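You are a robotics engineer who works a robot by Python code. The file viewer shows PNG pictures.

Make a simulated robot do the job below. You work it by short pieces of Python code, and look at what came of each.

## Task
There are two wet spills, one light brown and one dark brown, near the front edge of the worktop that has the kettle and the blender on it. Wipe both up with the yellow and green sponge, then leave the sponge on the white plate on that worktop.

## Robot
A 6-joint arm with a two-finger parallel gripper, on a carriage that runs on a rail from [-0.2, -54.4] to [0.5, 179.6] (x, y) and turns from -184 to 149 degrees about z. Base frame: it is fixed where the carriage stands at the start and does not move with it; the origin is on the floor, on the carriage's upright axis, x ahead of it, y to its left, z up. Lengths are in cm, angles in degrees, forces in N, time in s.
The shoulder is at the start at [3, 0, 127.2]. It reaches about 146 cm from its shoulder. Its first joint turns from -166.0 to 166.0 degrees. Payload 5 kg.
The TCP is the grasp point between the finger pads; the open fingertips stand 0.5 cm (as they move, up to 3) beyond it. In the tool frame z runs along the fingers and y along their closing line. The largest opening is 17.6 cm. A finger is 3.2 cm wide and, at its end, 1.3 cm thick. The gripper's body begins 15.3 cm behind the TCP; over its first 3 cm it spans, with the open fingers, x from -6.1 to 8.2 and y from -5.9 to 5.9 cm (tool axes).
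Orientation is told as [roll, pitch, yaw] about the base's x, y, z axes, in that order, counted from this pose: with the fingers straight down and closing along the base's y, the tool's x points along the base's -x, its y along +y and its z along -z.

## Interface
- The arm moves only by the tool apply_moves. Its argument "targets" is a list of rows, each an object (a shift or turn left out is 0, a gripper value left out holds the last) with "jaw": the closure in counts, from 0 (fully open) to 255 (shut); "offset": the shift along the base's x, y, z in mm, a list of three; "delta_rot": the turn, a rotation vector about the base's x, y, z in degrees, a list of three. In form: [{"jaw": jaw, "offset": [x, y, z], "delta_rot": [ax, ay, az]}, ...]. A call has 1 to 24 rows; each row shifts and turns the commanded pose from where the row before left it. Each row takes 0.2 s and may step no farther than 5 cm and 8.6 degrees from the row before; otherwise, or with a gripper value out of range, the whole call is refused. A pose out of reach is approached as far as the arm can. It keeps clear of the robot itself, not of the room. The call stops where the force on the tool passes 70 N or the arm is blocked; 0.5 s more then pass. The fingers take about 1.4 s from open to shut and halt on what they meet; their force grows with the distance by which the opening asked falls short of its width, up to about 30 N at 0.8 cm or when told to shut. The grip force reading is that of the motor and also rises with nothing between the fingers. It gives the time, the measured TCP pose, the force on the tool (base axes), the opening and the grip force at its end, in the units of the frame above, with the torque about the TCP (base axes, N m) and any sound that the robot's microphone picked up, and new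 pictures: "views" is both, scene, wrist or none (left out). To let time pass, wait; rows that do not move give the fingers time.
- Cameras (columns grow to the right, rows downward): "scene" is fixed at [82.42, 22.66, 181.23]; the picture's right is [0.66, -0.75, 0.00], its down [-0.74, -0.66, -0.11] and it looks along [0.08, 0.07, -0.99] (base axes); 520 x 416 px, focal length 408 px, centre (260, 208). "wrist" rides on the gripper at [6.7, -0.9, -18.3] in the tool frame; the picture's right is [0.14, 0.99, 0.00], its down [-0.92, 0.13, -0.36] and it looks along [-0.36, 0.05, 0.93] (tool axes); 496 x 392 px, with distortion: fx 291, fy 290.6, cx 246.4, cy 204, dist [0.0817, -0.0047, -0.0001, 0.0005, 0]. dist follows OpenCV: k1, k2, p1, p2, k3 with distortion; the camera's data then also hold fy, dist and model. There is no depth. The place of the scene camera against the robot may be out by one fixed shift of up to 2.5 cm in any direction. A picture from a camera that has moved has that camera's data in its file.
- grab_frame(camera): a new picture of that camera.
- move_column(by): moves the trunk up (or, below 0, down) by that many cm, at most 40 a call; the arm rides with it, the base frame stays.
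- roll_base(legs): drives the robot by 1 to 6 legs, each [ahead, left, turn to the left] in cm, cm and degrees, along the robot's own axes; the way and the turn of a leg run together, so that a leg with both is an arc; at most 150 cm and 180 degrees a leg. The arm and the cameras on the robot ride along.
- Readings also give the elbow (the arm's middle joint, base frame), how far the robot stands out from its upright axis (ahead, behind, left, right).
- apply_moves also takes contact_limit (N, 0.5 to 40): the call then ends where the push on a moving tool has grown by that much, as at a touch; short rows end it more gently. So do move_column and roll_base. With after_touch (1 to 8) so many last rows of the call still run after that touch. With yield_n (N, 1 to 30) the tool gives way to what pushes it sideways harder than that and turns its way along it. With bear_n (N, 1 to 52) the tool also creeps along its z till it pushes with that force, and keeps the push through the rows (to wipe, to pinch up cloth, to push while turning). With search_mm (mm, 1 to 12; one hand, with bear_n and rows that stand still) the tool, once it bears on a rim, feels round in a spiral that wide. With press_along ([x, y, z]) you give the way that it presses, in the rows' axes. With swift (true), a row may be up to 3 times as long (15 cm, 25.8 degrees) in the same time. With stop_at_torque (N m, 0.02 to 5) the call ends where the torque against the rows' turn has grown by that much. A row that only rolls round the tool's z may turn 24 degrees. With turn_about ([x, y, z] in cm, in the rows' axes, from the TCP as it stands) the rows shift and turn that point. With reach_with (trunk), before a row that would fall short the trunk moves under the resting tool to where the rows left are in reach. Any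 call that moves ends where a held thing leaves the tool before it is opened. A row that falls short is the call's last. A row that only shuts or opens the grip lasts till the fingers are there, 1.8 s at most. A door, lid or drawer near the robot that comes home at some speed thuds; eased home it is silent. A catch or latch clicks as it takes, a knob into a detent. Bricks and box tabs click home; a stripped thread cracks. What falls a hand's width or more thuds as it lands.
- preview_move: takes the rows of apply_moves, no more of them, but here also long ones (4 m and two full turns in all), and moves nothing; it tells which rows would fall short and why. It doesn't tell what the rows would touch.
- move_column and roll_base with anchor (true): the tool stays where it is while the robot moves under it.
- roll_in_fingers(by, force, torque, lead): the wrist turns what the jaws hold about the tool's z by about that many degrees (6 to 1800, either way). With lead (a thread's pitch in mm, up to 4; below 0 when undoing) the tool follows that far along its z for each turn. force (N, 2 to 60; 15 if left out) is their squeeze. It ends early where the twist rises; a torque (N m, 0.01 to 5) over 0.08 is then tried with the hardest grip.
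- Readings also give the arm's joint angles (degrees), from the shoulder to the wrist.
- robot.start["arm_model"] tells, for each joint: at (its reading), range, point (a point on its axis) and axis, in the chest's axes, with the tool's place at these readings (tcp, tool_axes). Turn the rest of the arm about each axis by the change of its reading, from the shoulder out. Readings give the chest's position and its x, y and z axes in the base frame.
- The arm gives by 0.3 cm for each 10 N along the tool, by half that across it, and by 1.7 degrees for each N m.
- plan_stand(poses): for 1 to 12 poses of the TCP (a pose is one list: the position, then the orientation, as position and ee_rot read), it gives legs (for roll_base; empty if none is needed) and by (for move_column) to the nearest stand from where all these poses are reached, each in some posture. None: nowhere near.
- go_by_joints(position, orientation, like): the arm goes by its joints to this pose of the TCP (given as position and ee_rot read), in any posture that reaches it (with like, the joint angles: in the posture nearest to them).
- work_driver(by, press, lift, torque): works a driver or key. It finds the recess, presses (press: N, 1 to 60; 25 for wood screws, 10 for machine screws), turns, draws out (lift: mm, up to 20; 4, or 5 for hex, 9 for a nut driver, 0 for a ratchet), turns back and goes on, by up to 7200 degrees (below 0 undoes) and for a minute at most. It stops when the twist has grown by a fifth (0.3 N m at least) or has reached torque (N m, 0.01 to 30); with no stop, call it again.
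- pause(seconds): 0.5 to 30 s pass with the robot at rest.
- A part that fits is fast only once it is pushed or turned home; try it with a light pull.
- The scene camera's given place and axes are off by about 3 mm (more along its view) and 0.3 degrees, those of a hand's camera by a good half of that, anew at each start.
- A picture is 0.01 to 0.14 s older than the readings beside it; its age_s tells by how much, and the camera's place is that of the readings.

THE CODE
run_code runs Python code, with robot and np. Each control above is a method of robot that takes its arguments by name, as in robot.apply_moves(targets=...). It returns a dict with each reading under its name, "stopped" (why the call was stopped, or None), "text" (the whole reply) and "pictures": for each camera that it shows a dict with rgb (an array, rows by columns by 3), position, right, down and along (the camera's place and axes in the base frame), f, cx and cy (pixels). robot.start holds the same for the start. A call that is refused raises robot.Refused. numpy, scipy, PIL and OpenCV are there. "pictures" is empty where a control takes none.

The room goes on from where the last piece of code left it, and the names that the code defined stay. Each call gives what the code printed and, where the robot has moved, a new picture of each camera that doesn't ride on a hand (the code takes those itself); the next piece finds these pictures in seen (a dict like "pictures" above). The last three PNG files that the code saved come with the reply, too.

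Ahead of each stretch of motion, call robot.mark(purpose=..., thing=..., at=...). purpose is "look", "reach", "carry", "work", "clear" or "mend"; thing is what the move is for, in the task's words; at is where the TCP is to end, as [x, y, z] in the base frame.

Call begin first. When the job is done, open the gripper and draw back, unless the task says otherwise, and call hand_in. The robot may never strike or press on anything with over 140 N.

Request:
begin()

```text
The code runs in /workdir/runs/start0.
t: 0.0
position: [61.72, 38.94, 119.73]
ee_rot: [0.1, 0.0, -0.1]
wrist_force: [0.2, -0.3, 0.1]
moment: [-0.01, 0.0, 0.03]
finger_gap: 17.61
grip_force: 0.1
joint angles: [-33.5, 27.2, 0.0, 107.4, 0.0, 45.4, 33.5]
elbow: [30.9, 18.78, 182.76]
trunk travel left (down, up): [-23.9, 11.1]
robot x, y, heading: [-0.18, 0.33, 0.1]
stands out: [68.9, 24.7, 202.7, 77.4]
chest position: [-0.04, -0.0, 127.19]
chest axes: [[1.0, 0.0, 0.0], [0.0, 1.0, 0.0], [0.0, 0.0, 1.0]]
at 0 s; pictures: scene
```

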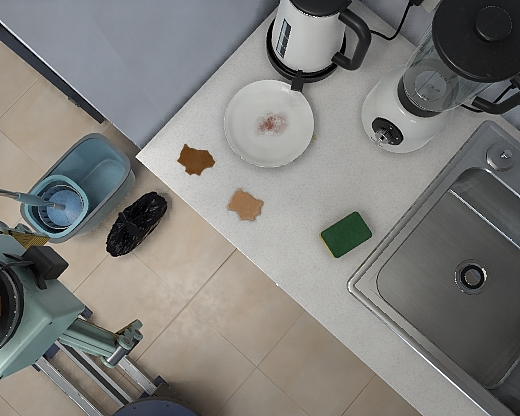

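```python
from PIL import Image
import pprint
s=robot.start
pprint.pprint({k:v for k,v in s.items() if k!='pictures'})
a=robot.grab_frame(camera='scene'); b=robot.grab_frame(camera='wrist')
for r in (a,b):
    for k,p in r['pictures'].items():
        print(k,{kk:vv for kk,vv in p.items() if kk!='rgb'})
        Image.fromarray(p['rgb']).resize((p['rgb'].shape[1]*2,p['rgb'].shape[0]*2),Image.LANCZOS).save(k+'0.png')
S0=a['pictures']['scene'];W0=b['pictures']['wrist']
```

```text
{'arm_model': {'at': [-33.5, 27.22, 0.0, 107.35, 0.0, 45.43, 33.49],
               'axis': [[0.0, 0.0, -1.0],
                        [-0.5519, 0.8339, 0.0],
                        [0.0, 0.0, 0.0],
                        [-0.5519, 0.8339, 0.0],
                        [0.594, 0.3931, -0.7019],
                        [-0.5519, 0.8339, 0.0],
                        [-0.0001, -0.0001, -1.0]],
               'point': [[3.0, 0.0, -17.8],
                         [3.0, 0.0, 0.0],
                         [10.44, 4.92, 17.33],
                         [31.12, 18.61, 55.7],
                         [42.7, 26.27, 48.34],
                         [61.7, 38.84, 25.89],
                         [61.7, 38.84, 18.89]],
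               'range': [[-164.0, 164.0],
                         [-84.0, 118.0],
                         [0.0, 0.0],
                         [2.0, 147.0],
                         [-164.0, 164.0],
                         [-115.0, 115.0],
                         [-172.0, 172.0]],
               'slides': [False, False, False, False, False, False, False],
               'tcp': [61.7, 38.84, -7.41],
               'tool_axes': [[-1.0, -0.0001, 0.0001],
                             [-0.0001, 1.0, -0.0001],
                             [-0.0001, -0.0001, -1.0]]},
 'chest axes': [[1.0, 0.0, 0.0], [0.0, 1.0, 0.0], [0.0, 0.0, 1.0]],
 'chest position': [-0.04, -0.0, 127.19],
 'ee_rot': [0.1, 0.0, -0.1],
 'elbow': [30.9, 18.78, 182.76],
 'finger_gap': 17.61,
 'grip_force': 0.1,
 'joint angles': [-33.5, 27.2, 0.0, 107.4, 0.0, 45.4, 33.5],
 'moment': [-0.01, 0.0, 0.03],
 'position': [61.72, 38.94, 119.73],
 'robot x, y, heading': [-0.18, 0.33, 0.1],
 'stands out': [68.9, 24.7, 202.7, 77.4],
 'stopped': None,
 't': 0.0,
 'text': 't: 0.0\n'
         'position: [61.72, 38.94, 119.73]\n'
         'ee_rot: [0.1, 0.0, -0.1]\n'
         'wrist_force: [0.2, -0.3, 0.1]\n'
         'moment: [-0.01, 0.0, 0.03]\n'
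         'finger_gap: 17.61\n'
         'grip_force: 0.1\n'
         'joint angles: [-33.5, 27.2, 0.0, 107.4, 0.0, 45.4, 33.5]\n'
         'elbow: [30.9, 18.78, 182.76]\n'
         'trunk travel left (down, up): [-23.9, 11.1]\n'
         'robot x, y, heading: [-0.18, 0.33, 0.1]\n'
         'stands out: [68.9, 24.7, 202.7, 77.4]\n'
         'chest position: [-0.04, -0.0, 127.19]\n'
         'chest axes: [[1.0, 0.0, 0.0], [0.0, 1.0, 0.0], [0.0, 0.0, 1.0]]',
 'trunk travel left (down, up)': [-23.9, 11.1],
 'wrist_force': [0.2, -0.3, 0.1]}
scene {'position': array([ 82.42,  22.66, 181.23]), 'right': array([ 0.6621, -0.7494,  0.    ]), 'down': array([-0.7446, -0.6579, -0.1131]), 'along': array([ 0.0848,  0.0749, -0.9936]), 'f': 407.6, 'cx': 260.0, 'cy': 208.0, 'age_s': 0.041}
wrist {'position': array([ 55.01,  37.91, 138.1 ]), 'right': array([-1.388e-01,  9.903e-01, -3.000e-04]), 'down': array([0.9231, 0.1294, 0.3622]), 'along': array([ 0.3588,  0.05  , -0.932 ]), 'f': 291.0, 'cx': 246.4, 'cy': 204.0, 'fy': 290.6, 'dist': array([ 0.0817, -0.0047, -0.0001,  0.0005,  0.    ]), 'model': 'radial', 'age_s': 0.043}
at 0 s; pictures: scene0.png, wrist0.png
```

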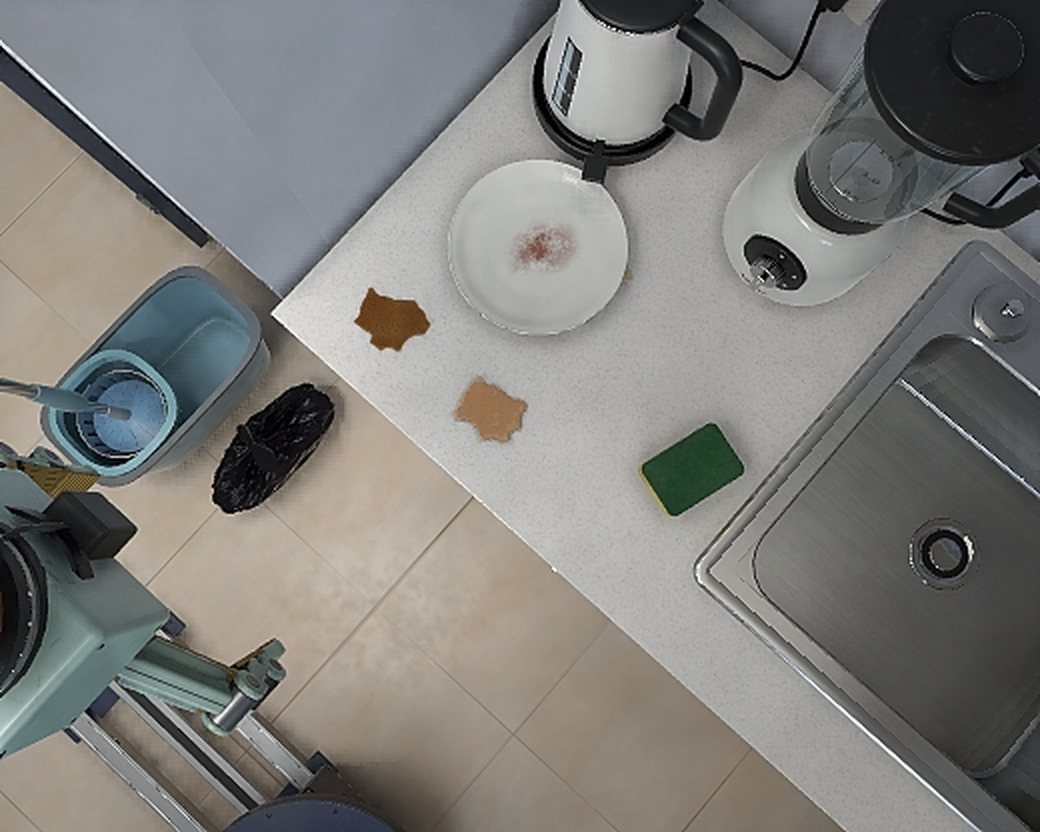

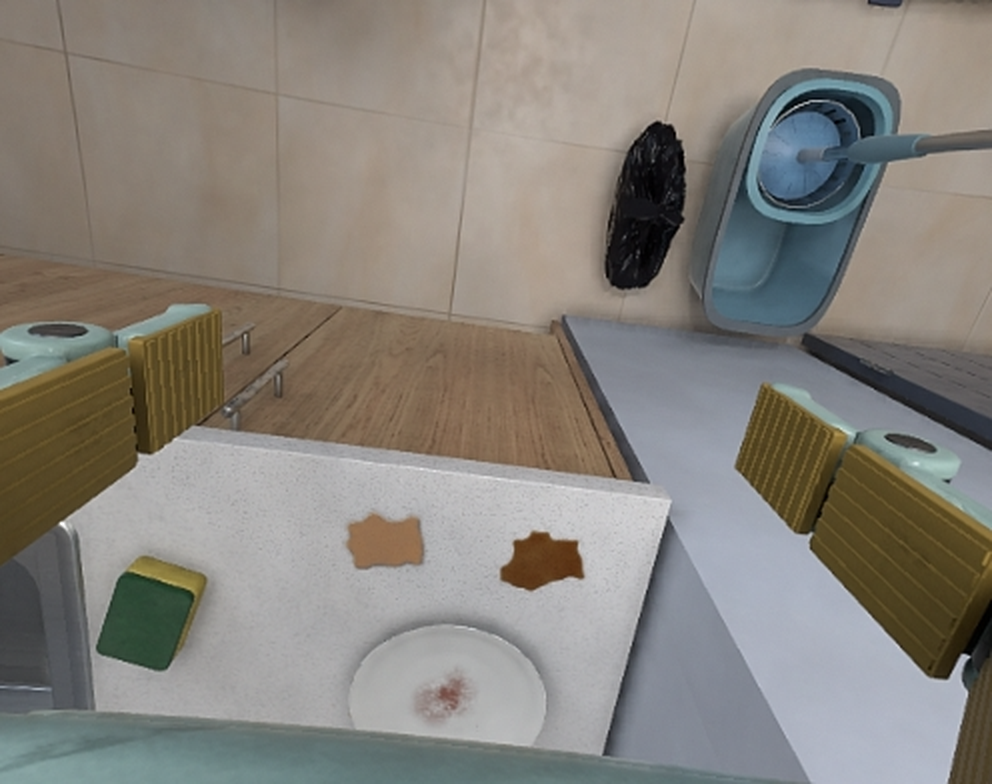

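```python
import cv2
def ray(p,u,v):
    if 'dist' in p:
        K=np.array([[p['f'],0,p['cx']],[0,p['fy'],p['cy']],[0,0,1]])
        x,y=cv2.undistortPoints(np.array([[[u,v]]],float),K,np.array(p['dist']))[0,0]
    else:
        x,y=(u-p['cx'])/p['f'],(v-p['cy'])/p['f']
    d=np.array(p['along'])+x*np.array(p['right'])+y*np.array(p['down'])
    return np.array(p['position'],float),d/np.linalg.norm(d)
def onz(p,u,v,z):
    o,d=ray(p,u,v); return o+d*(z-o[2])/d[2]
def tri(*obs):
    A=np.zeros((3,3));b=np.zeros(3);R=[]
    for p,u,v in obs:
        o,d=ray(p,u,v);M=np.eye(3)-np.outer(d,d);A+=M;b+=M@o;R.append((o,M))
    x=np.linalg.solve(A,b)
    return x.round(2),[round(float(np.linalg.norm(M@(x-o))),2) for o,M in R]
def proj(p,X):
    d=np.array(X,float)-p['position'];x,y,z=d@p['right'],d@p['down'],d@p['along']
    x/=z;y/=z
    if 'dist' in p:
        k1,k2,p1,p2,k3=p['dist'];r=x*x+y*y;g=1+k1*r+k2*r*r
        x,y=x*g+2*p1*x*y+p2*(r+2*x*x),y*g+p1*(r+2*y*y)+2*p2*x*y
    return np.array([p['cx']+p['f']*x,p['cy']+p.get('fy',p['f'])*y])
def crop(p,box,k,name):
    im=Image.fromarray(p['rgb']).crop(box); im.resize((im.width*k,im.height*k),Image.BICUBIC).save(name)
def blobs(p):
    hsv=cv2.cvtColor(p['rgb'],cv2.COLOR_RGB2HSV)
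    m=((hsv[...,1]>80)&(hsv[...,0]>5)&(hsv[...,0]<22)).astype(np.uint8)
    n,l,st,c=cv2.connectedComponentsWithStats(m)
    return [(c[i].round(2),st[i]) for i in range(1,n) if st[i,4]>300]
print(blobs(S0));print(blobs(W0))
for n,s_,w in [('corner',(271,314),(670,500)),('dark',(391,320),(543,561)),('light',(491,409),(386,541)),('stain',(540,247),(446,693)),('sp1',(711,423),(164,670)),('sp2',(746,470),(97,652)),('sp3',(672,517),(124,571)),('sp4',(640,467),(195,592))]:
    print(n,tri((S0,s_[0]/2-.25,s_[1]/2-.25),(W0,w[0]/2-.25,w[1]/2-.25)))
crop(S0,(300,190,400,280),9,'a.png');crop(W0,(30,260,130,350),9,'b.png');crop(S0,(130,60,330,240),5,'c.png')
```

```text
[(array([194.95, 159.73]), array([177, 144,  38,  31, 701], dtype=int32)), (array([245.1 , 204.98]), array([228, 190,  35,  30, 635], dtype=int32))]
[(array([ 56.88, 195.54]), array([    0,   131,   171,   151, 10211], dtype=int32)), (array([221.72, 198.5 ]), array([ 120,  155,  194,   84, 9565], dtype=int32)), (array([431.79, 254.77]), array([ 368,  192,  128,  147, 5165], dtype=int32)), (array([192.24, 270.48]), array([174, 257,  37,  26, 753], dtype=int32)), (array([270.75, 280.36]), array([251, 266,  41,  29, 816], dtype=int32)), (array([488.08, 367.53]), array([476, 330,  20,  62, 792], dtype=int32))]
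corner (array([80.19, 58.27, 90.36]), [0.28, 0.28])
dark (array([88.69, 47.7 , 90.2 ]), [0.2, 0.2])
light (array([88.55, 32.36, 90.19]), [0.22, 0.22])
stain (array([106.2 ,  40.37,  90.56]), [0.4, 0.4])
sp1 (array([102.88,  13.22,  93.75]), [0.18, 0.18])
sp2 (array([101.57,   7.16,  93.45]), [0.12, 0.12])
sp3 (array([92.5 ,  9.82, 93.08]), [0.13, 0.13])
sp4 (array([94.3 , 15.81, 92.93]), [0.2, 0.2])
at 0 s; pictures: a.png, b.png, c.png
```

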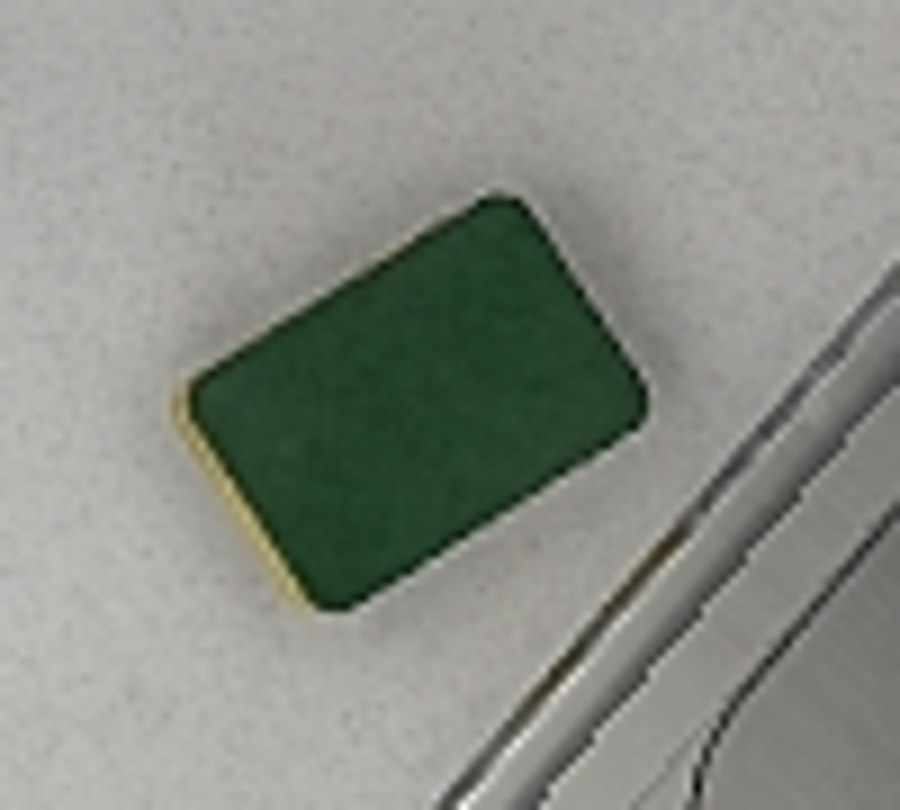

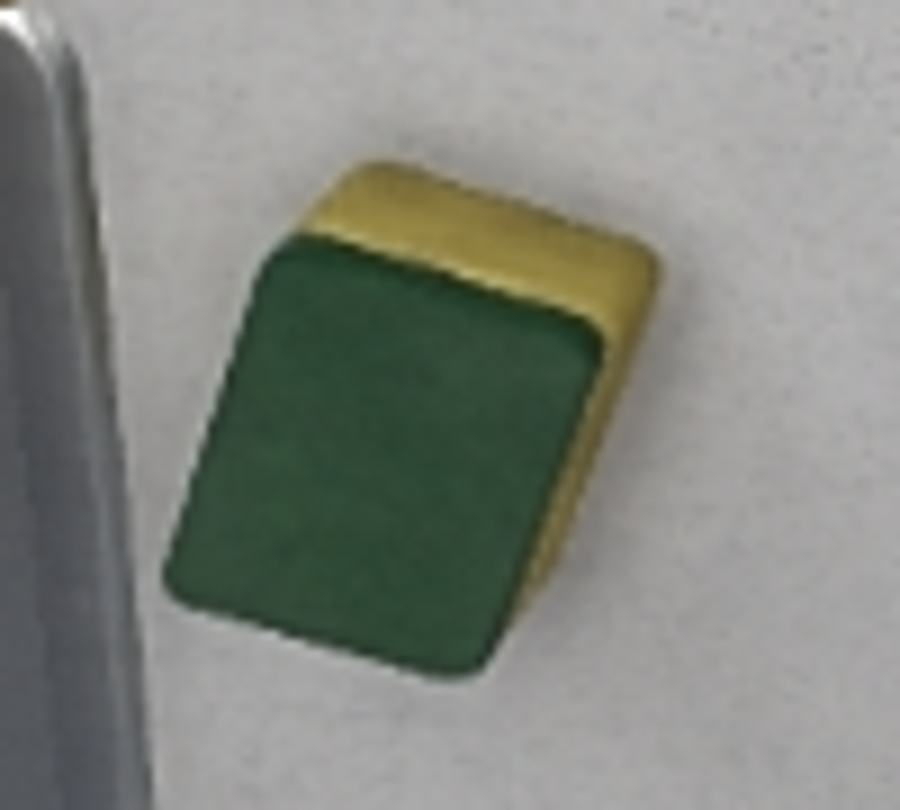

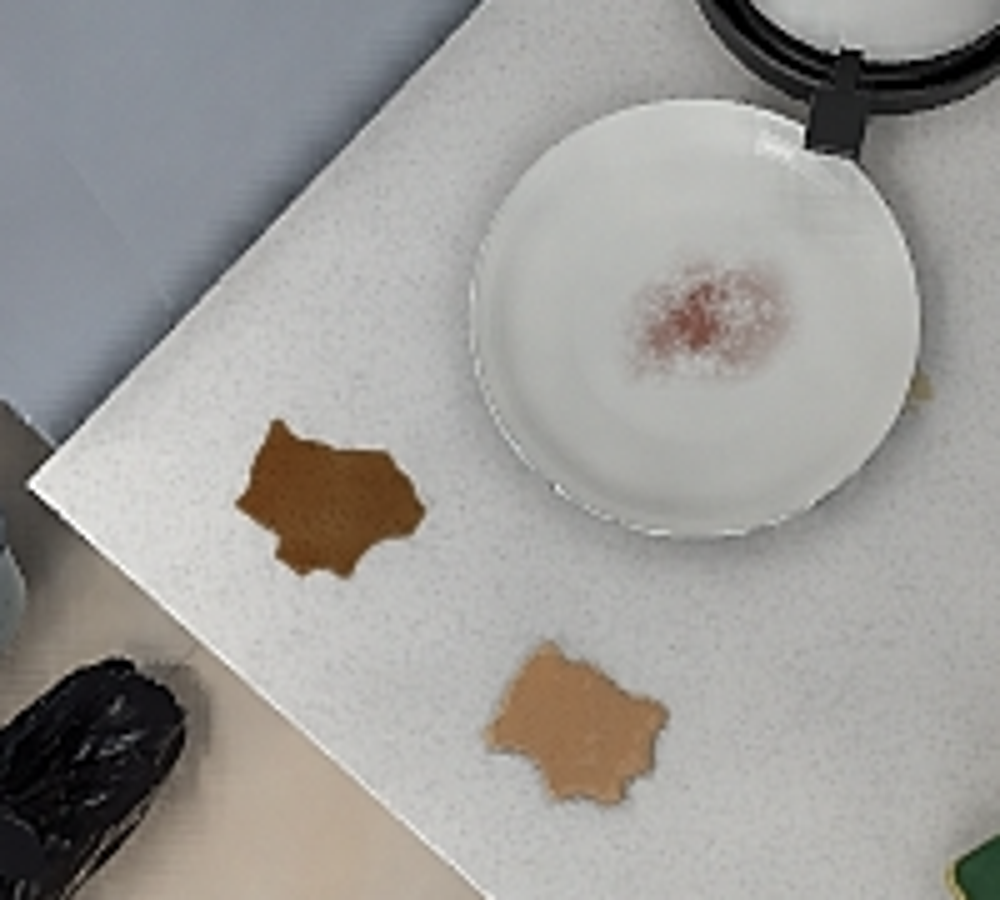

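```python
def top(p,z,x0=75,x1=135,y0=-5,y1=65,k=14):
    xs=np.arange(x1,x0,-1/k);ys=np.arange(y1,y0,-1/k)
    X,Y=np.meshgrid(xs,ys,indexing='ij')
    P=np.stack([X,Y,np.full_like(X,z)],-1).reshape(-1,3)
    uv=proj(p,P).astype(np.float32)
    im=cv2.remap(p['rgb'],uv[0].reshape(X.shape),uv[1].reshape(X.shape),cv2.INTER_CUBIC).copy()
    for x in range(int(np.ceil(x0/5)*5),int(x1)+1,5):
        r=int((x1-x)*k);cv2.line(im,(0,r),(im.shape[1],r),(0,120,255),1);cv2.putText(im,str(x),(2,r-2),0,.45,(255,0,0),1)
    for y in range(int(np.ceil(y0/5)*5),int(y1)+1,5):
        c=int((y1-y)*k);cv2.line(im,(c,0),(c,im.shape[0]),(0,120,255),1);cv2.putText(im,str(y),(c+2,12),0,.45,(255,0,0),1)
    return im
Image.fromarray(top(S0,90.2)).save('a.png');Image.fromarray(top(W0,90.2)).save('b.png')
def green(p,z):
    hsv=cv2.cvtColor(p['rgb'],cv2.COLOR_RGB2HSV)
    m=((hsv[...,1]>70)&(hsv[...,0]>50)&(hsv[...,0]<80)&(hsv[...,2]<110)).astype(np.uint8)
    cs,_=cv2.findContours(m,cv2.RETR_EXTERNAL,cv2.CHAIN_APPROX_NONE);c=max(cs,key=cv2.contourArea)[:,0]
    P=np.array([onz(p,u,v,z)[:2] for u,v in c],np.float32)
    return cv2.minAreaRect(P)
print(green(S0,93.3),green(W0,93.3))
print(robot.plan_stand(poses=[[97.8,11.5,93,0,0,-16.5],[88,28,93,0,0,0],[88,50,93,0,0,0],[106,40,95,0,0,0],[106,40,110,0,0,0]]))
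print(robot.preview_move(targets=[{'offset':[361,-274,-150],'delta_rot':[0,0,-16.5]},{'offset':[0,0,-115]},{'offset':[-90,150,0],'delta_rot':[0,0,16.5]},{'offset':[0,240,0]},{'offset':[170,-100,20]},{'offset':[0,0,150]}])['text'])
```

```text
((98.00431823730469, 11.603466033935547), (6.48768949508667, 9.401007652282715), 73.39464569091797) ((97.84326171875, 11.278038024902344), (6.3671956062316895, 9.774733543395996), 73.6933822631836)
{'stopped': None, 'text': 'legs: [[0.06, 22.22, 0.0]]\nby: 0.0', 'legs': [[0.06, 22.22, 0.0]], 'by': 0.0, 'pictures': {}}
every row is in reach
at 0 s; pictures: scene, a.png, b.png
```

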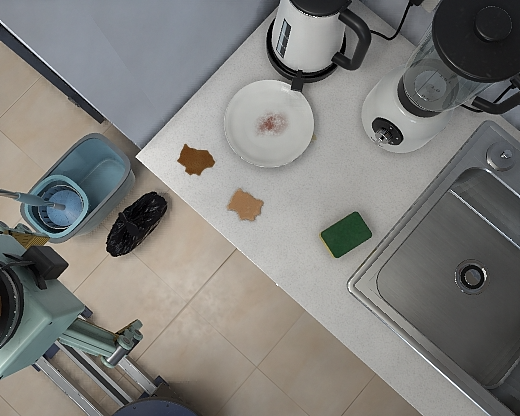

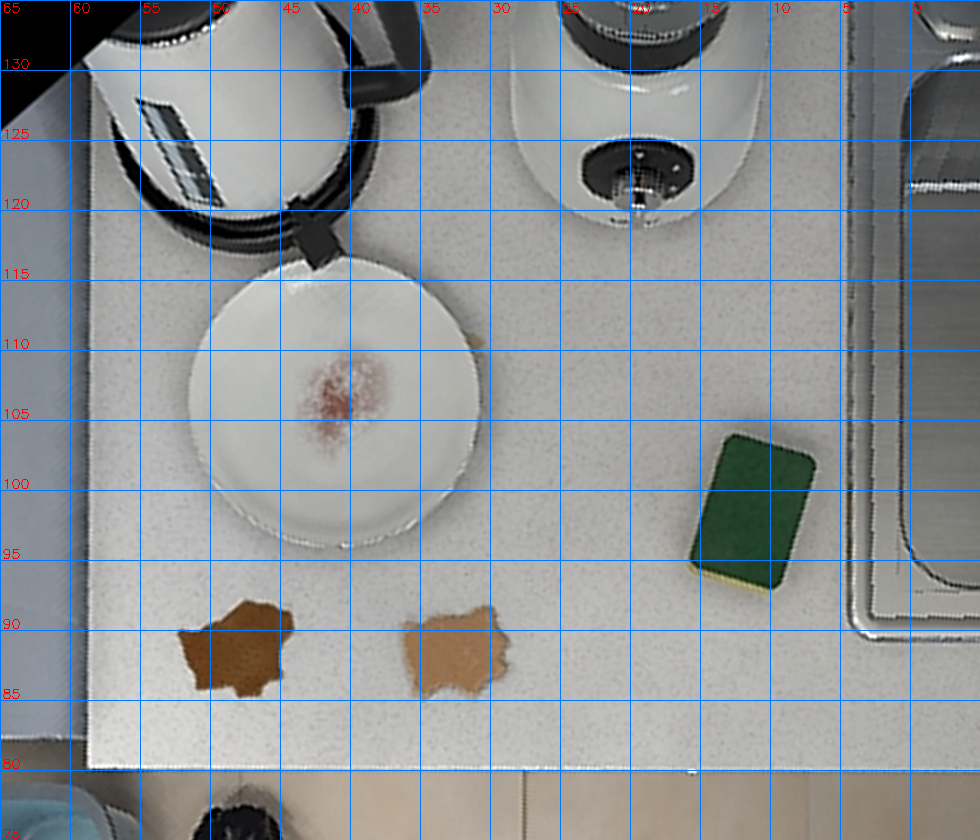

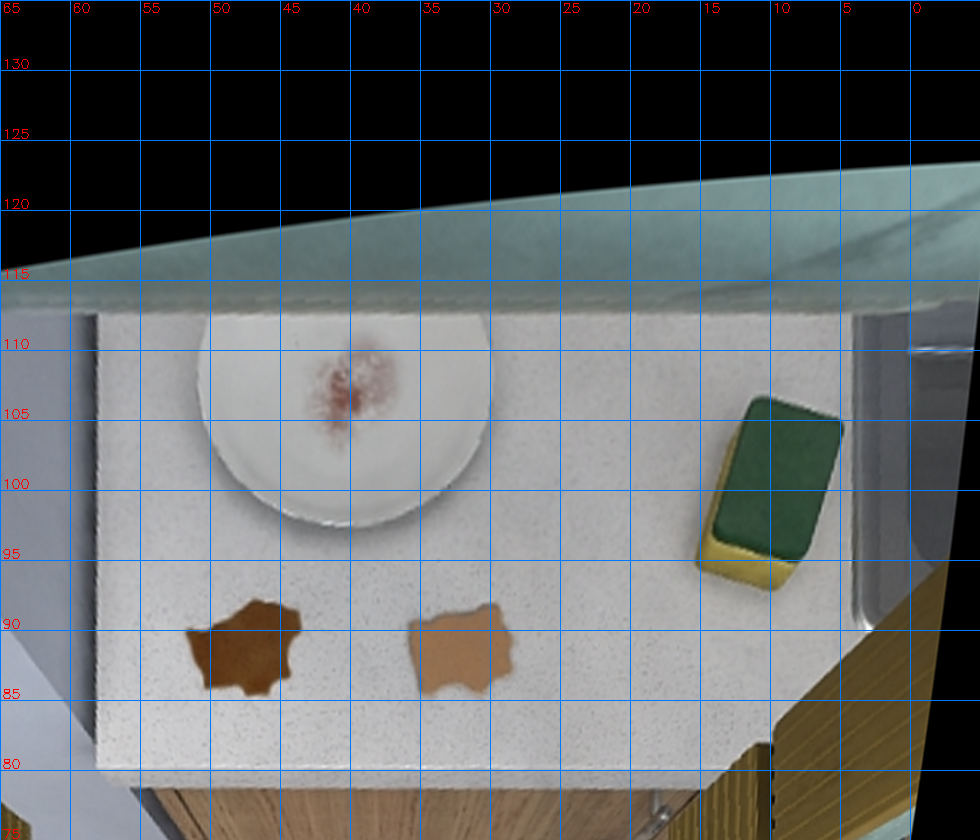

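```python
from scipy.spatial.transform import Rotation as Rot
from scipy.interpolate import CubicSpline
cmd={'p':np.array(s['position'],float),'yaw':-0.1}
def rows_to(p,yaw=None,jaw=None,n=None,ctrl=None,v=3.0):
    p0=cmd['p'];p=np.array(p,float);yaw=cmd['yaw'] if yaw is None else yaw
    pts=[p0]+[np.array(c,float) for c in (ctrl or [])]+[p]
    def bez(t):
        q=pts
        while len(q)>1:q=[a*(1-t)+b*t for a,b in zip(q,q[1:])]
        return q[0]
    T=np.linspace(0,1,200);C=np.array([bez(t) for t in T]);L=np.r_[0,np.cumsum(np.linalg.norm(np.diff(C,axis=0),axis=1))]
    n=n or int(min(24,max(3,np.ceil(L[-1]/v*1.5),np.ceil(abs(yaw-cmd['yaw'])/5))))
    u=np.linspace(0,1,n+1);u=3*u**2-2*u**3
    Q=np.stack([np.interp(u*L[-1],L,C[:,i]) for i in range(3)],1)
    R=[{'offset':((Q[i+1]-Q[i])*10).tolist(),'delta_rot':[0,0,float((u[i+1]-u[i])*(yaw-cmd['yaw']))]} for i in range(n)]
    if jaw is not None:
        for r in R:r['jaw']=jaw
    cmd['p']=p;cmd['yaw']=yaw
    return R
def show(r,name='w.png'):
    print(r['text'])
    if 'wrist' in r['pictures']:
        crop(r['pictures']['wrist'],(0,0,496,392),2,name);return r['pictures']['wrist']
robot.mark(purpose='reach',thing='yellow and green sponge',at=[97.9,11.3,103])
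r=robot.apply_moves(targets=rows_to([97.9,11.3,103],-16.5,jaw=115,ctrl=[[92,15,117]],v=4.5),views='both')
W1=show(r)
```

```text
t: 3.9
position: [98.03, 11.19, 103.17]
ee_rot: [0.2, 0.2, -16.2]
wrist_force: [-0.6, 0.5, -0.5]
moment: [0.01, -0.01, -0.05]
finger_gap: 9.6
grip_force: 0.1
joint angles: [-6.7, 54.6, 0.0, 72.5, 0.2, 53.1, 22.9]
elbow: [58.27, 6.55, 160.89]
joints allow a turn about the tool's z of: [150.0, -190.0]
trunk travel left (down, up): [-23.9, 11.1]
robot x, y, heading: [-0.18, 0.33, 0.1]
stands out: [104.4, 24.7, 202.7, 77.4]
chest position: [-0.05, -0.0, 127.19]
chest axes: [[1.0, 0.0, 0.0001], [0.0, 1.0, 0.0], [-0.0001, 0.0, 1.0]]
at 4 s; pictures: scene, w.png
```

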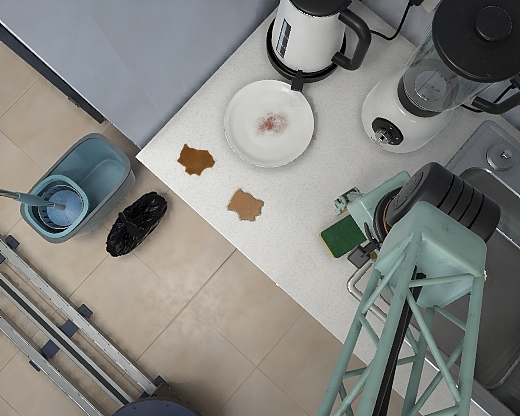

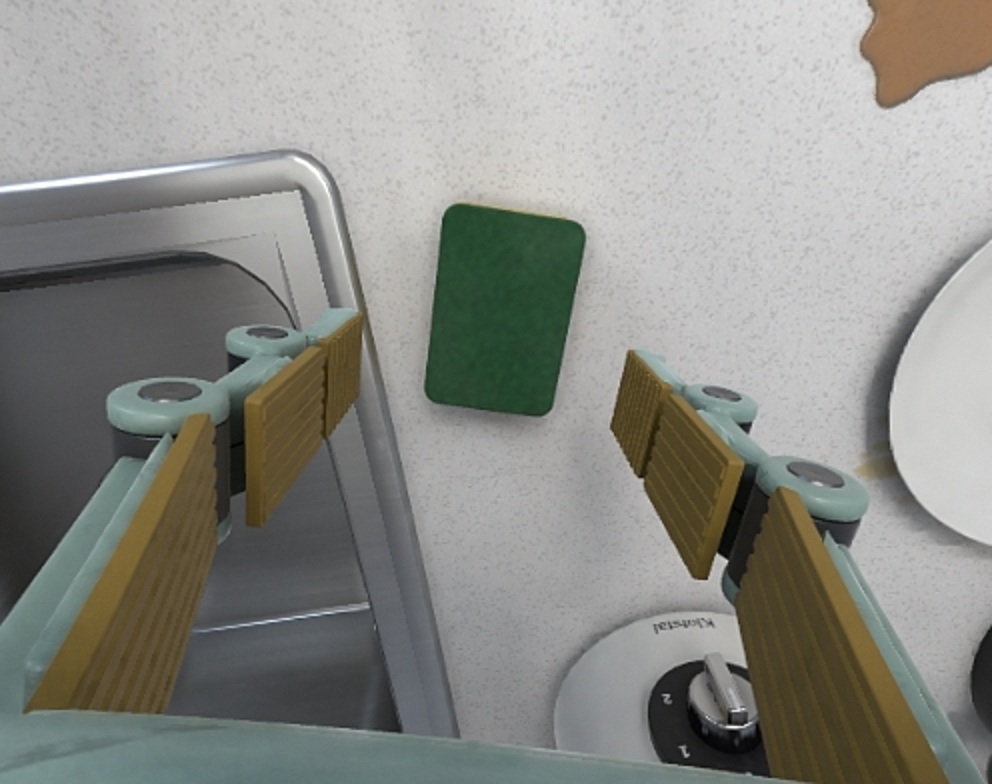

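```python
for z in (92.5,93,93.3,93.6,94):
    print(z,[np.round(np.hstack(green(p,z)),2).tolist() for p in (W0,W1,S0)])
print('spill corner',tri((W0,358/2-.25,568/2-.25),(W1,883/2-.25,108/2-.25)))
def toolR(r): return Rot.from_euler('xyz',r['ee_rot'],degrees=True).as_matrix()@np.diag([-1,1,-1])
def fing(r,p,u,v,y):
    R=toolR(r);o,d=ray(p,u/2-.25,v/2-.25);o=R.T@(o-np.array(r['position']));d=R.T@d
    return (o+d*(y-o[1])/d[1]).round(2)
r1=r
for u,v,y in [(362,313,-4.8),(359,392,-4.8),(629,351,4.8),(611,428,4.8),(328,342,-4.8),(326,438,-4.8),(667,389,4.8),(640,476,4.8)]:print(fing(r1,W1,u,v,y))
for u,v,y in [(221,311,-8.8),(223,402,-8.8),(763,385,8.8),(736,467,8.8)]:print(fing(s,W0,u,v,y))
Image.fromarray(top(W1,90.2)).save('b.png')
crop(seen['scene'],(300,140,520,320),5,'a.png')
```

```text
92.5 [[98.61, 10.8, 6.48, 9.95, 73.69], [97.6, 11.67, 6.81, 9.99, 73.51], [98.15, 11.5, 6.55, 9.49, 73.39]]
93 [[98.13, 11.1, 6.41, 9.84, 73.69], [97.5, 11.68, 6.69, 9.82, 73.51], [98.06, 11.57, 6.51, 9.43, 73.39]]
93.3 [[97.84, 11.28, 6.37, 9.77, 73.69], [97.43, 11.68, 6.62, 9.72, 73.51], [98.0, 11.6, 6.49, 9.4, 73.39]]
93.6 [[97.56, 11.46, 6.32, 9.71, 73.69], [97.37, 11.69, 6.55, 9.61, 73.51], [97.95, 11.64, 6.47, 9.37, 73.39]]
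94 [[97.17, 11.69, 6.27, 9.62, 73.69], [97.28, 11.69, 6.46, 9.48, 73.51], [97.88, 11.69, 6.44, 9.33, 73.39]]
spill corner (array([91.17, 29.86, 91.12]), [0.0, 0.0])
[ 1.97 -4.8   1.56]
[-1.02 -4.8   1.8 ]
[1.69 4.8  2.47]
[-1.42  4.8   2.48]
[ 2.1  -4.8  -2.84]
[-0.85 -4.8  -2.67]
[ 1.9   4.8  -2.36]
[-1.13  4.8  -2.  ]
[ 1.76 -8.8  -0.32]
[-1.23 -8.8  -0.38]
[1.59 8.8  0.42]
[-1.51  8.8   0.4 ]
at 4 s; pictures: b.png, a.png
```

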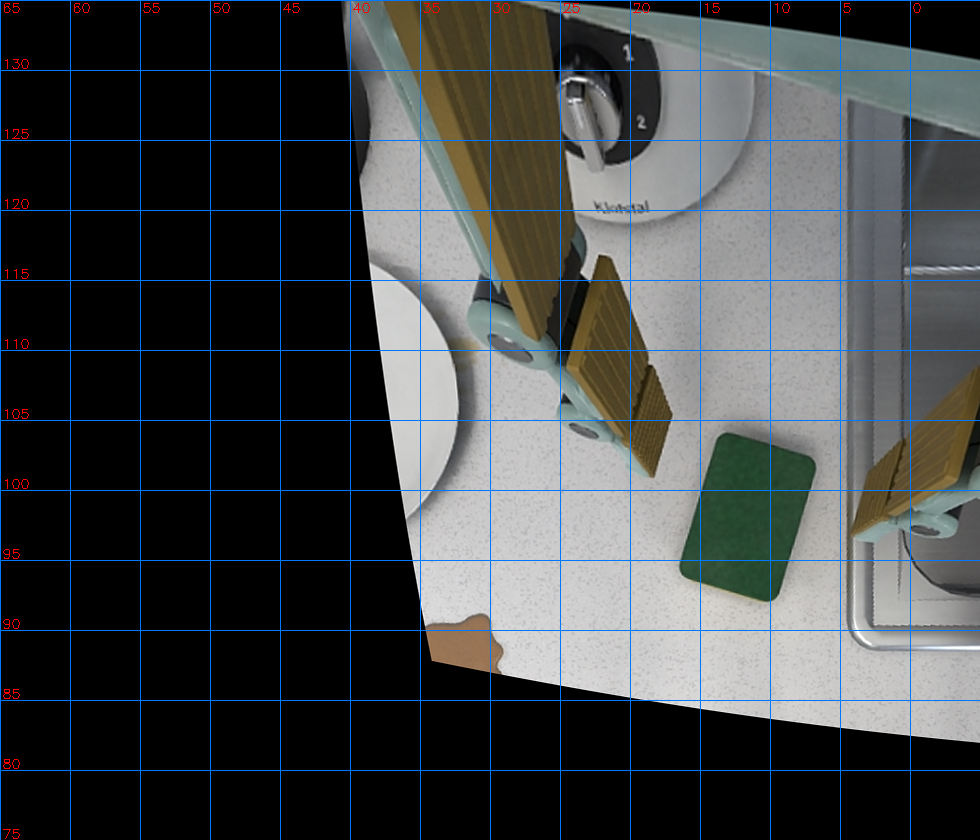

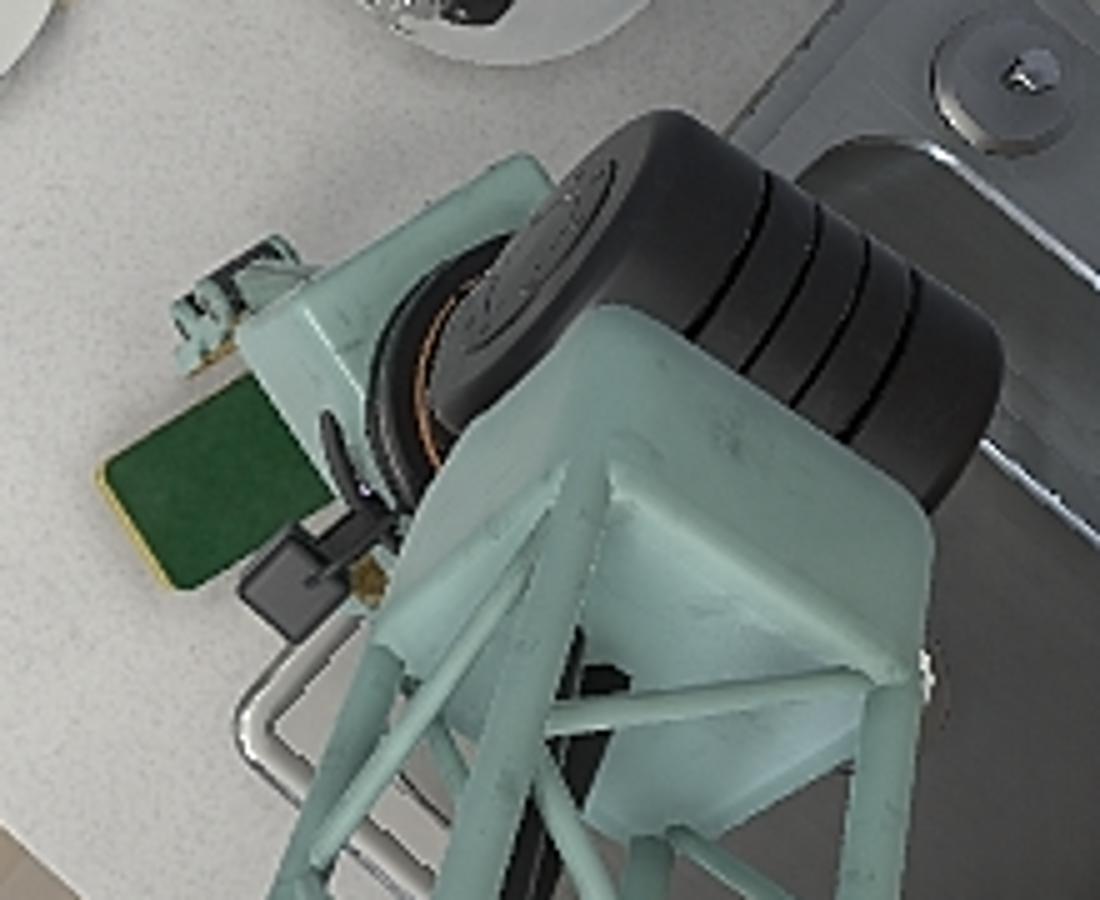

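```python
def sync(r): cmd['p']=np.array(r['position'],float);cmd['yaw']=r['ee_rot'][2]
sync(r)
robot.mark(purpose='reach',thing='yellow and green sponge',at=[97.5,11.7,94.8])
r=robot.apply_moves(targets=rows_to([97.5,11.7,94.8],-16.5,n=7)+[{'jaw':178}],views='both')
W2=show(r);r2=r
```

```text
t: 6.6
position: [97.29, 11.64, 94.67]
ee_rot: [-0.1, 0.3, -16.9]
wrist_force: [-0.5, -0.1, 0.7]
moment: [0.01, 0.0, -0.01]
finger_gap: 5.46
grip_force: 5.4
joint angles: [-7.0, 58.8, 0.0, 74.6, 0.2, 46.8, 23.8]
elbow: [60.1, 7.37, 156.93]
joints allow a turn about the tool's z of: [140.0, -190.0]
trunk travel left (down, up): [-23.9, 11.1]
robot x, y, heading: [-0.18, 0.33, 0.1]
stands out: [103.7, 24.7, 202.7, 77.4]
chest position: [-0.04, -0.0, 127.19]
chest axes: [[1.0, 0.0, 0.0], [0.0, 1.0, 0.0], [0.0, 0.0, 1.0]]
at 7 s; pictures: scene, w.png
```

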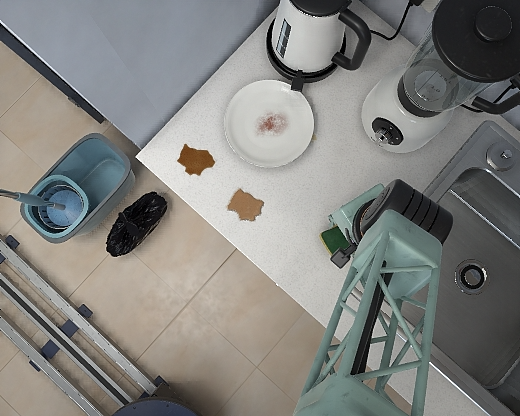

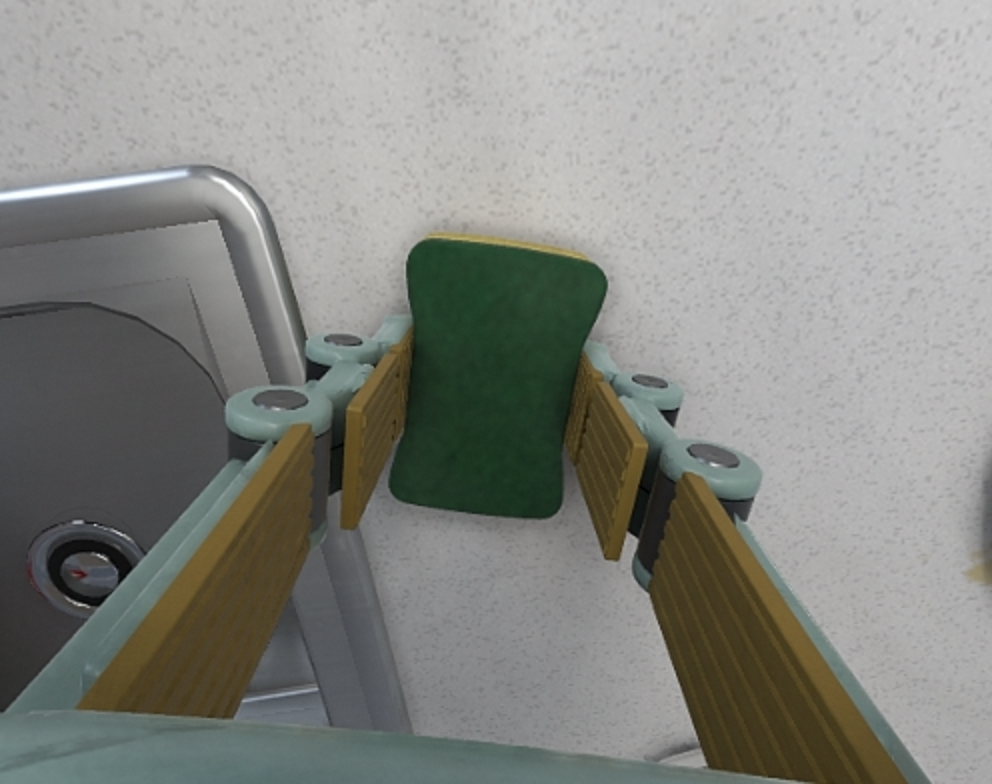

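```python
print('sponge',[np.round(np.hstack(green(W2,z)),2).tolist() for z in (93.7,94)])
print('sink corner',tri((W1,300/2,190/2),(W2,218/2,222/2)))
def spill(p,z,seed):
    hsv=cv2.cvtColor(p['rgb'],cv2.COLOR_RGB2HSV)
    m=((hsv[...,1]>60)&(hsv[...,0]>5)&(hsv[...,0]<22)).astype(np.uint8)
    n,l=cv2.connectedComponents(m);v,u=np.nonzero(l==l[seed[1],seed[0]])
    P=np.array([onz(p,a,b,z) for a,b in zip(u,v)]);return P.min(0).round(1),P.max(0).round(1)
print(spill(W0,91,(192,270)),spill(W0,91,(271,280)),onz(W0,335,250,91))
sync(r)
robot.mark(purpose='carry',thing='yellow and green sponge',at=[88.2,24,95.5])
r=robot.apply_moves(targets=[{'jaw':194}]+rows_to([88.2,24,95.5],0,ctrl=[[97.3,11.7,100],[88.2,24,100]],n=11),views='both')
W3=show(r);r3=r
```

```text
sponge [[97.49, 11.68, 6.5, 9.9, 73.31], [97.39, 11.7, 6.4, 9.75, 73.31]]
sink corner (array([90.56,  2.98, 91.05]), [0.11, 0.11])
(array([85.1, 28.7, 91. ]), array([91.1, 35.7, 91. ])) (array([84.9, 43.5, 91. ]), array([91.4, 51.4, 91. ])) [79.85342747 57.75876027 91.        ]
t: 10.0
position: [88.26, 24.2, 95.5]
ee_rot: [0.1, 0.0, 0.1]
wrist_force: [-0.4, 0.3, -0.4]
moment: [0.0, -0.07, 0.02]
finger_gap: 4.4
grip_force: 7.9
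joint angles: [-15.8, 53.7, 0.0, 86.6, 0.0, 39.6, 15.7]
elbow: [55.74, 15.15, 161.92]
joints allow a turn about the tool's z of: [150.0, -180.0]
trunk travel left (down, up): [-23.9, 11.1]
robot x, y, heading: [-0.18, 0.33, 0.1]
stands out: [94.9, 24.7, 202.7, 77.4]
chest position: [-0.07, -0.0, 127.19]
chest axes: [[1.0, 0.0, 0.0003], [0.0, 1.0, 0.0], [-0.0003, 0.0, 1.0]]
at 10 s; pictures: scene, w.png
```

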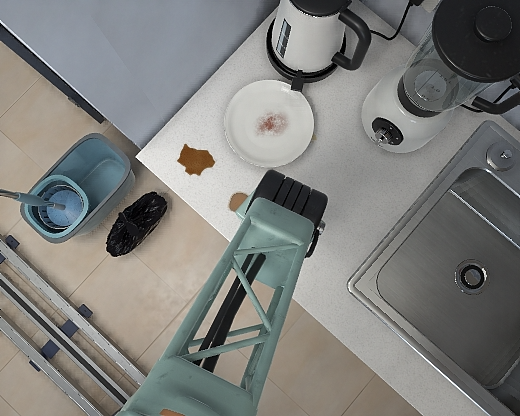

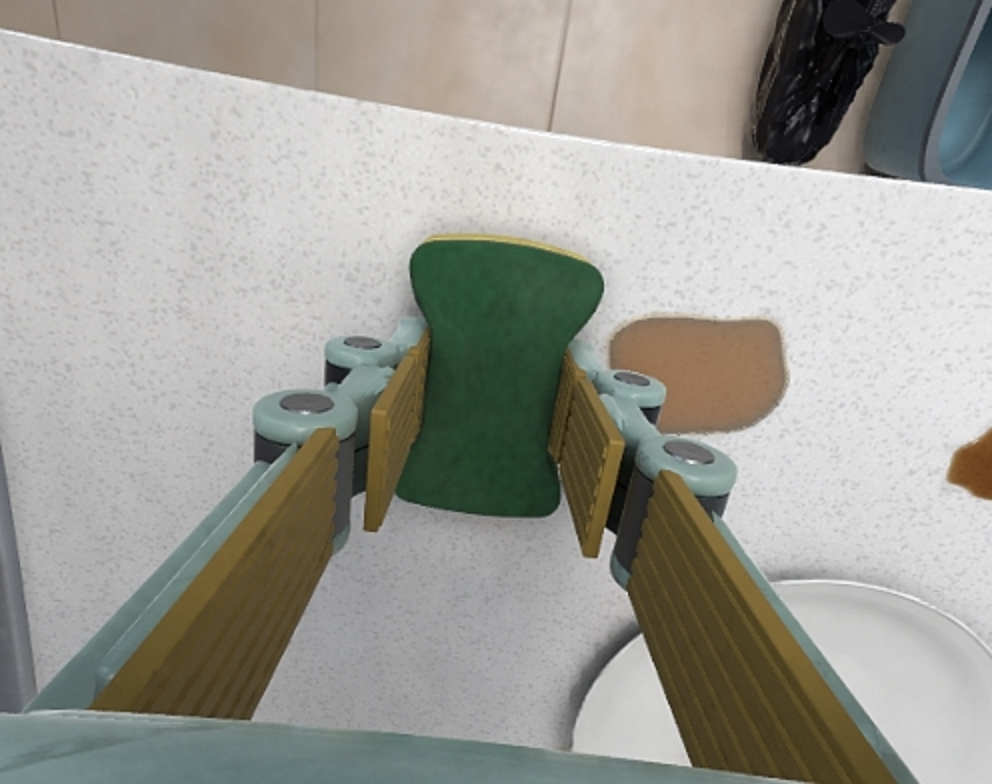

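```python
robot.mark(purpose='work',thing='light brown spill',at=[88.2,39.5,94.3])
r=robot.apply_moves(targets=[{'offset':[0,0,-4]},{'offset':[0,0,-3]},{},{}],bear_n=5,views='wrist')
W4=show(r)
Image.fromarray(top(W4,91,75,110,10,60,18)).save('b.png')
```

```text
t: 11.2
position: [88.34, 24.23, 94.52]
ee_rot: [0.0, 0.0, 0.1]
wrist_force: [0.0, -0.5, 3.1]
mean force: [-0.76, -0.06, 4.17]
moment: [-0.02, 0.03, -0.02]
finger_gap: 4.43
grip_force: 8.2
joint angles: [-15.8, 54.3, 0.0, 86.5, 0.0, 39.1, 15.7]
elbow: [56.15, 15.0, 161.89]
joints allow a turn about the tool's z of: [150.0, -180.0]
trunk travel left (down, up): [-23.9, 11.1]
robot x, y, heading: [-0.18, 0.33, 0.1]
stands out: [94.9, 24.7, 202.7, 77.4]
chest position: [-0.05, -0.0, 127.19]
chest axes: [[1.0, 0.0, 0.0001], [0.0, 1.0, 0.0], [-0.0001, 0.0, 1.0]]
at 11 s; pictures: scene, w.png, b.png
```

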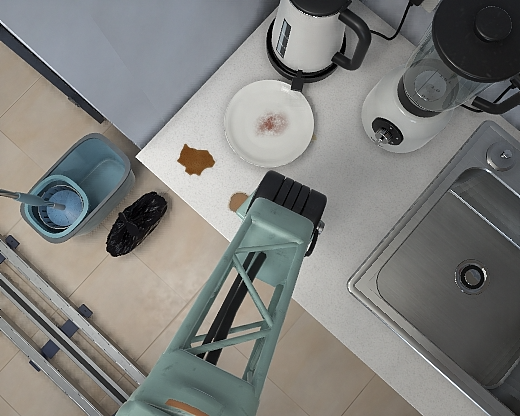

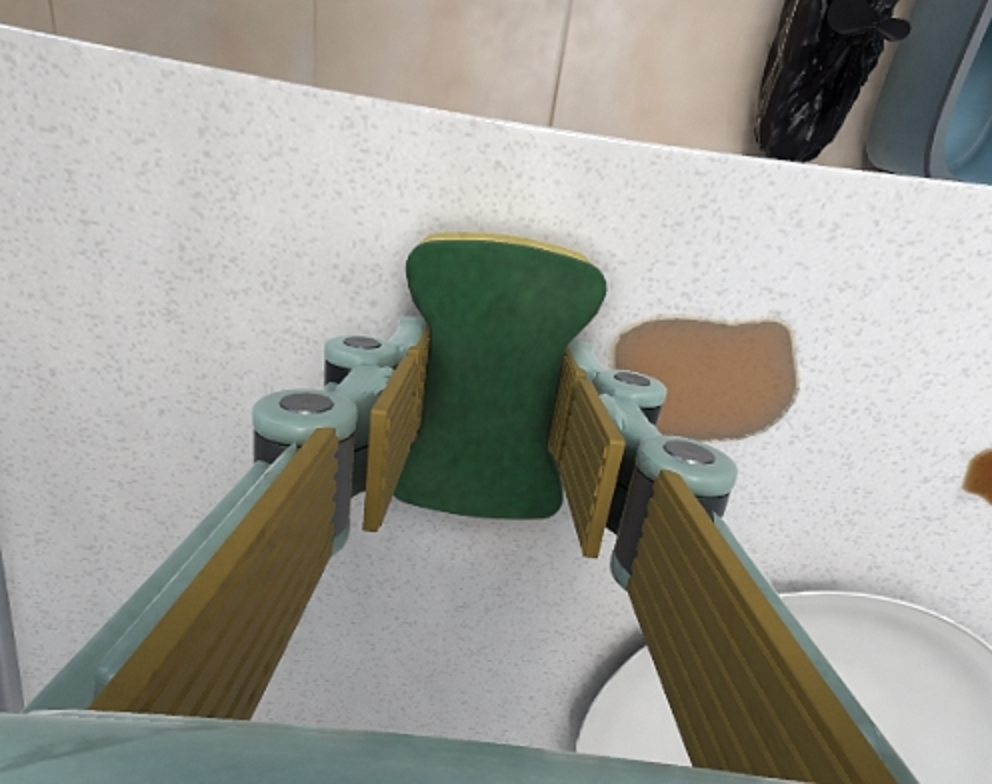

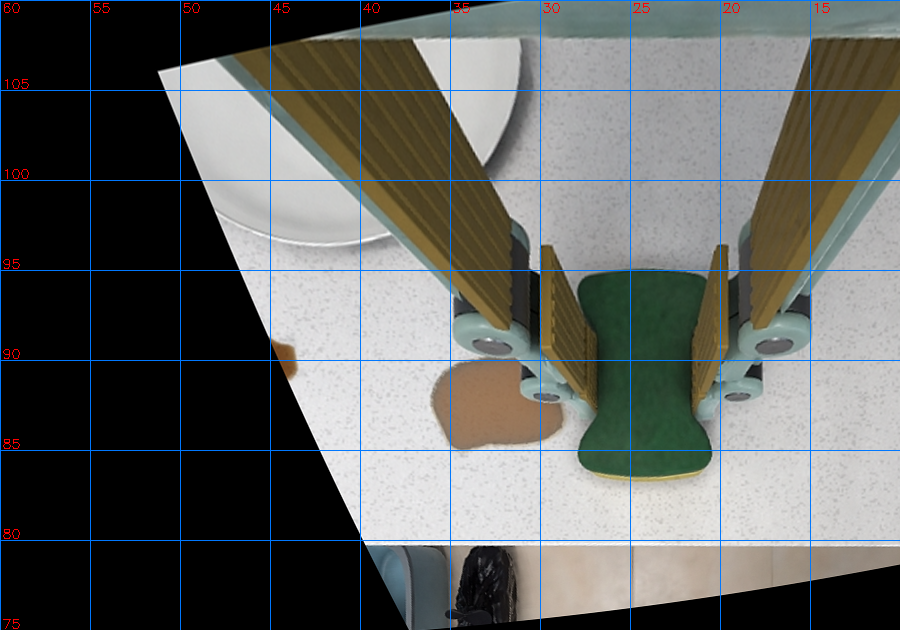

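```python
def wipe_rows(pts,step=0.85):
    P=np.array([cmd['p'][:2]]+list(pts),float);L=np.r_[0,np.cumsum(np.linalg.norm(np.diff(P,axis=0),axis=1))]
    n=int(min(24,np.ceil(L[-1]/step)+1));w=np.ones(n);w[0]=w[-1]=.5;u=np.r_[0,np.cumsum(w)]/w.sum()*L[-1]
    Q=np.stack([np.interp(u,L,P[:,i]) for i in range(2)],1)
    return [{'offset':[*((Q[i+1]-Q[i])*10).tolist(),0]} for i in range(n)]
sync(r)
r=robot.apply_moves(targets=wipe_rows([[88.1,27],[88.1,40]]),bear_n=5,views='wrist')
W5=show(r)
Image.fromarray(top(W5,91,75,110,10,60,18)).save('b.png')
```

```text
t: 15.7
position: [87.99, 39.7, 94.45]
ee_rot: [-0.3, 0.0, 0.0]
wrist_force: [-0.4, -3.4, 4.3]
moment: [-0.13, 0.02, 0.0]
finger_gap: 4.43
grip_force: 8.7
joint angles: [-25.1, 58.0, 0.0, 76.9, -0.3, 45.1, 25.4]
elbow: [55.12, 24.3, 158.09]
joints allow a turn about the tool's z of: [140.0, -190.0]
trunk travel left (down, up): [-23.9, 11.1]
robot x, y, heading: [-0.18, 0.33, 0.1]
stands out: [95.1, 24.7, 202.7, 77.4]
chest position: [-0.07, -0.03, 127.19]
chest axes: [[1.0, 0.0, 0.0002], [0.0, 1.0, 0.0002], [-0.0002, -0.0002, 1.0]]
at 16 s; pictures: scene, w.png, b.png
```

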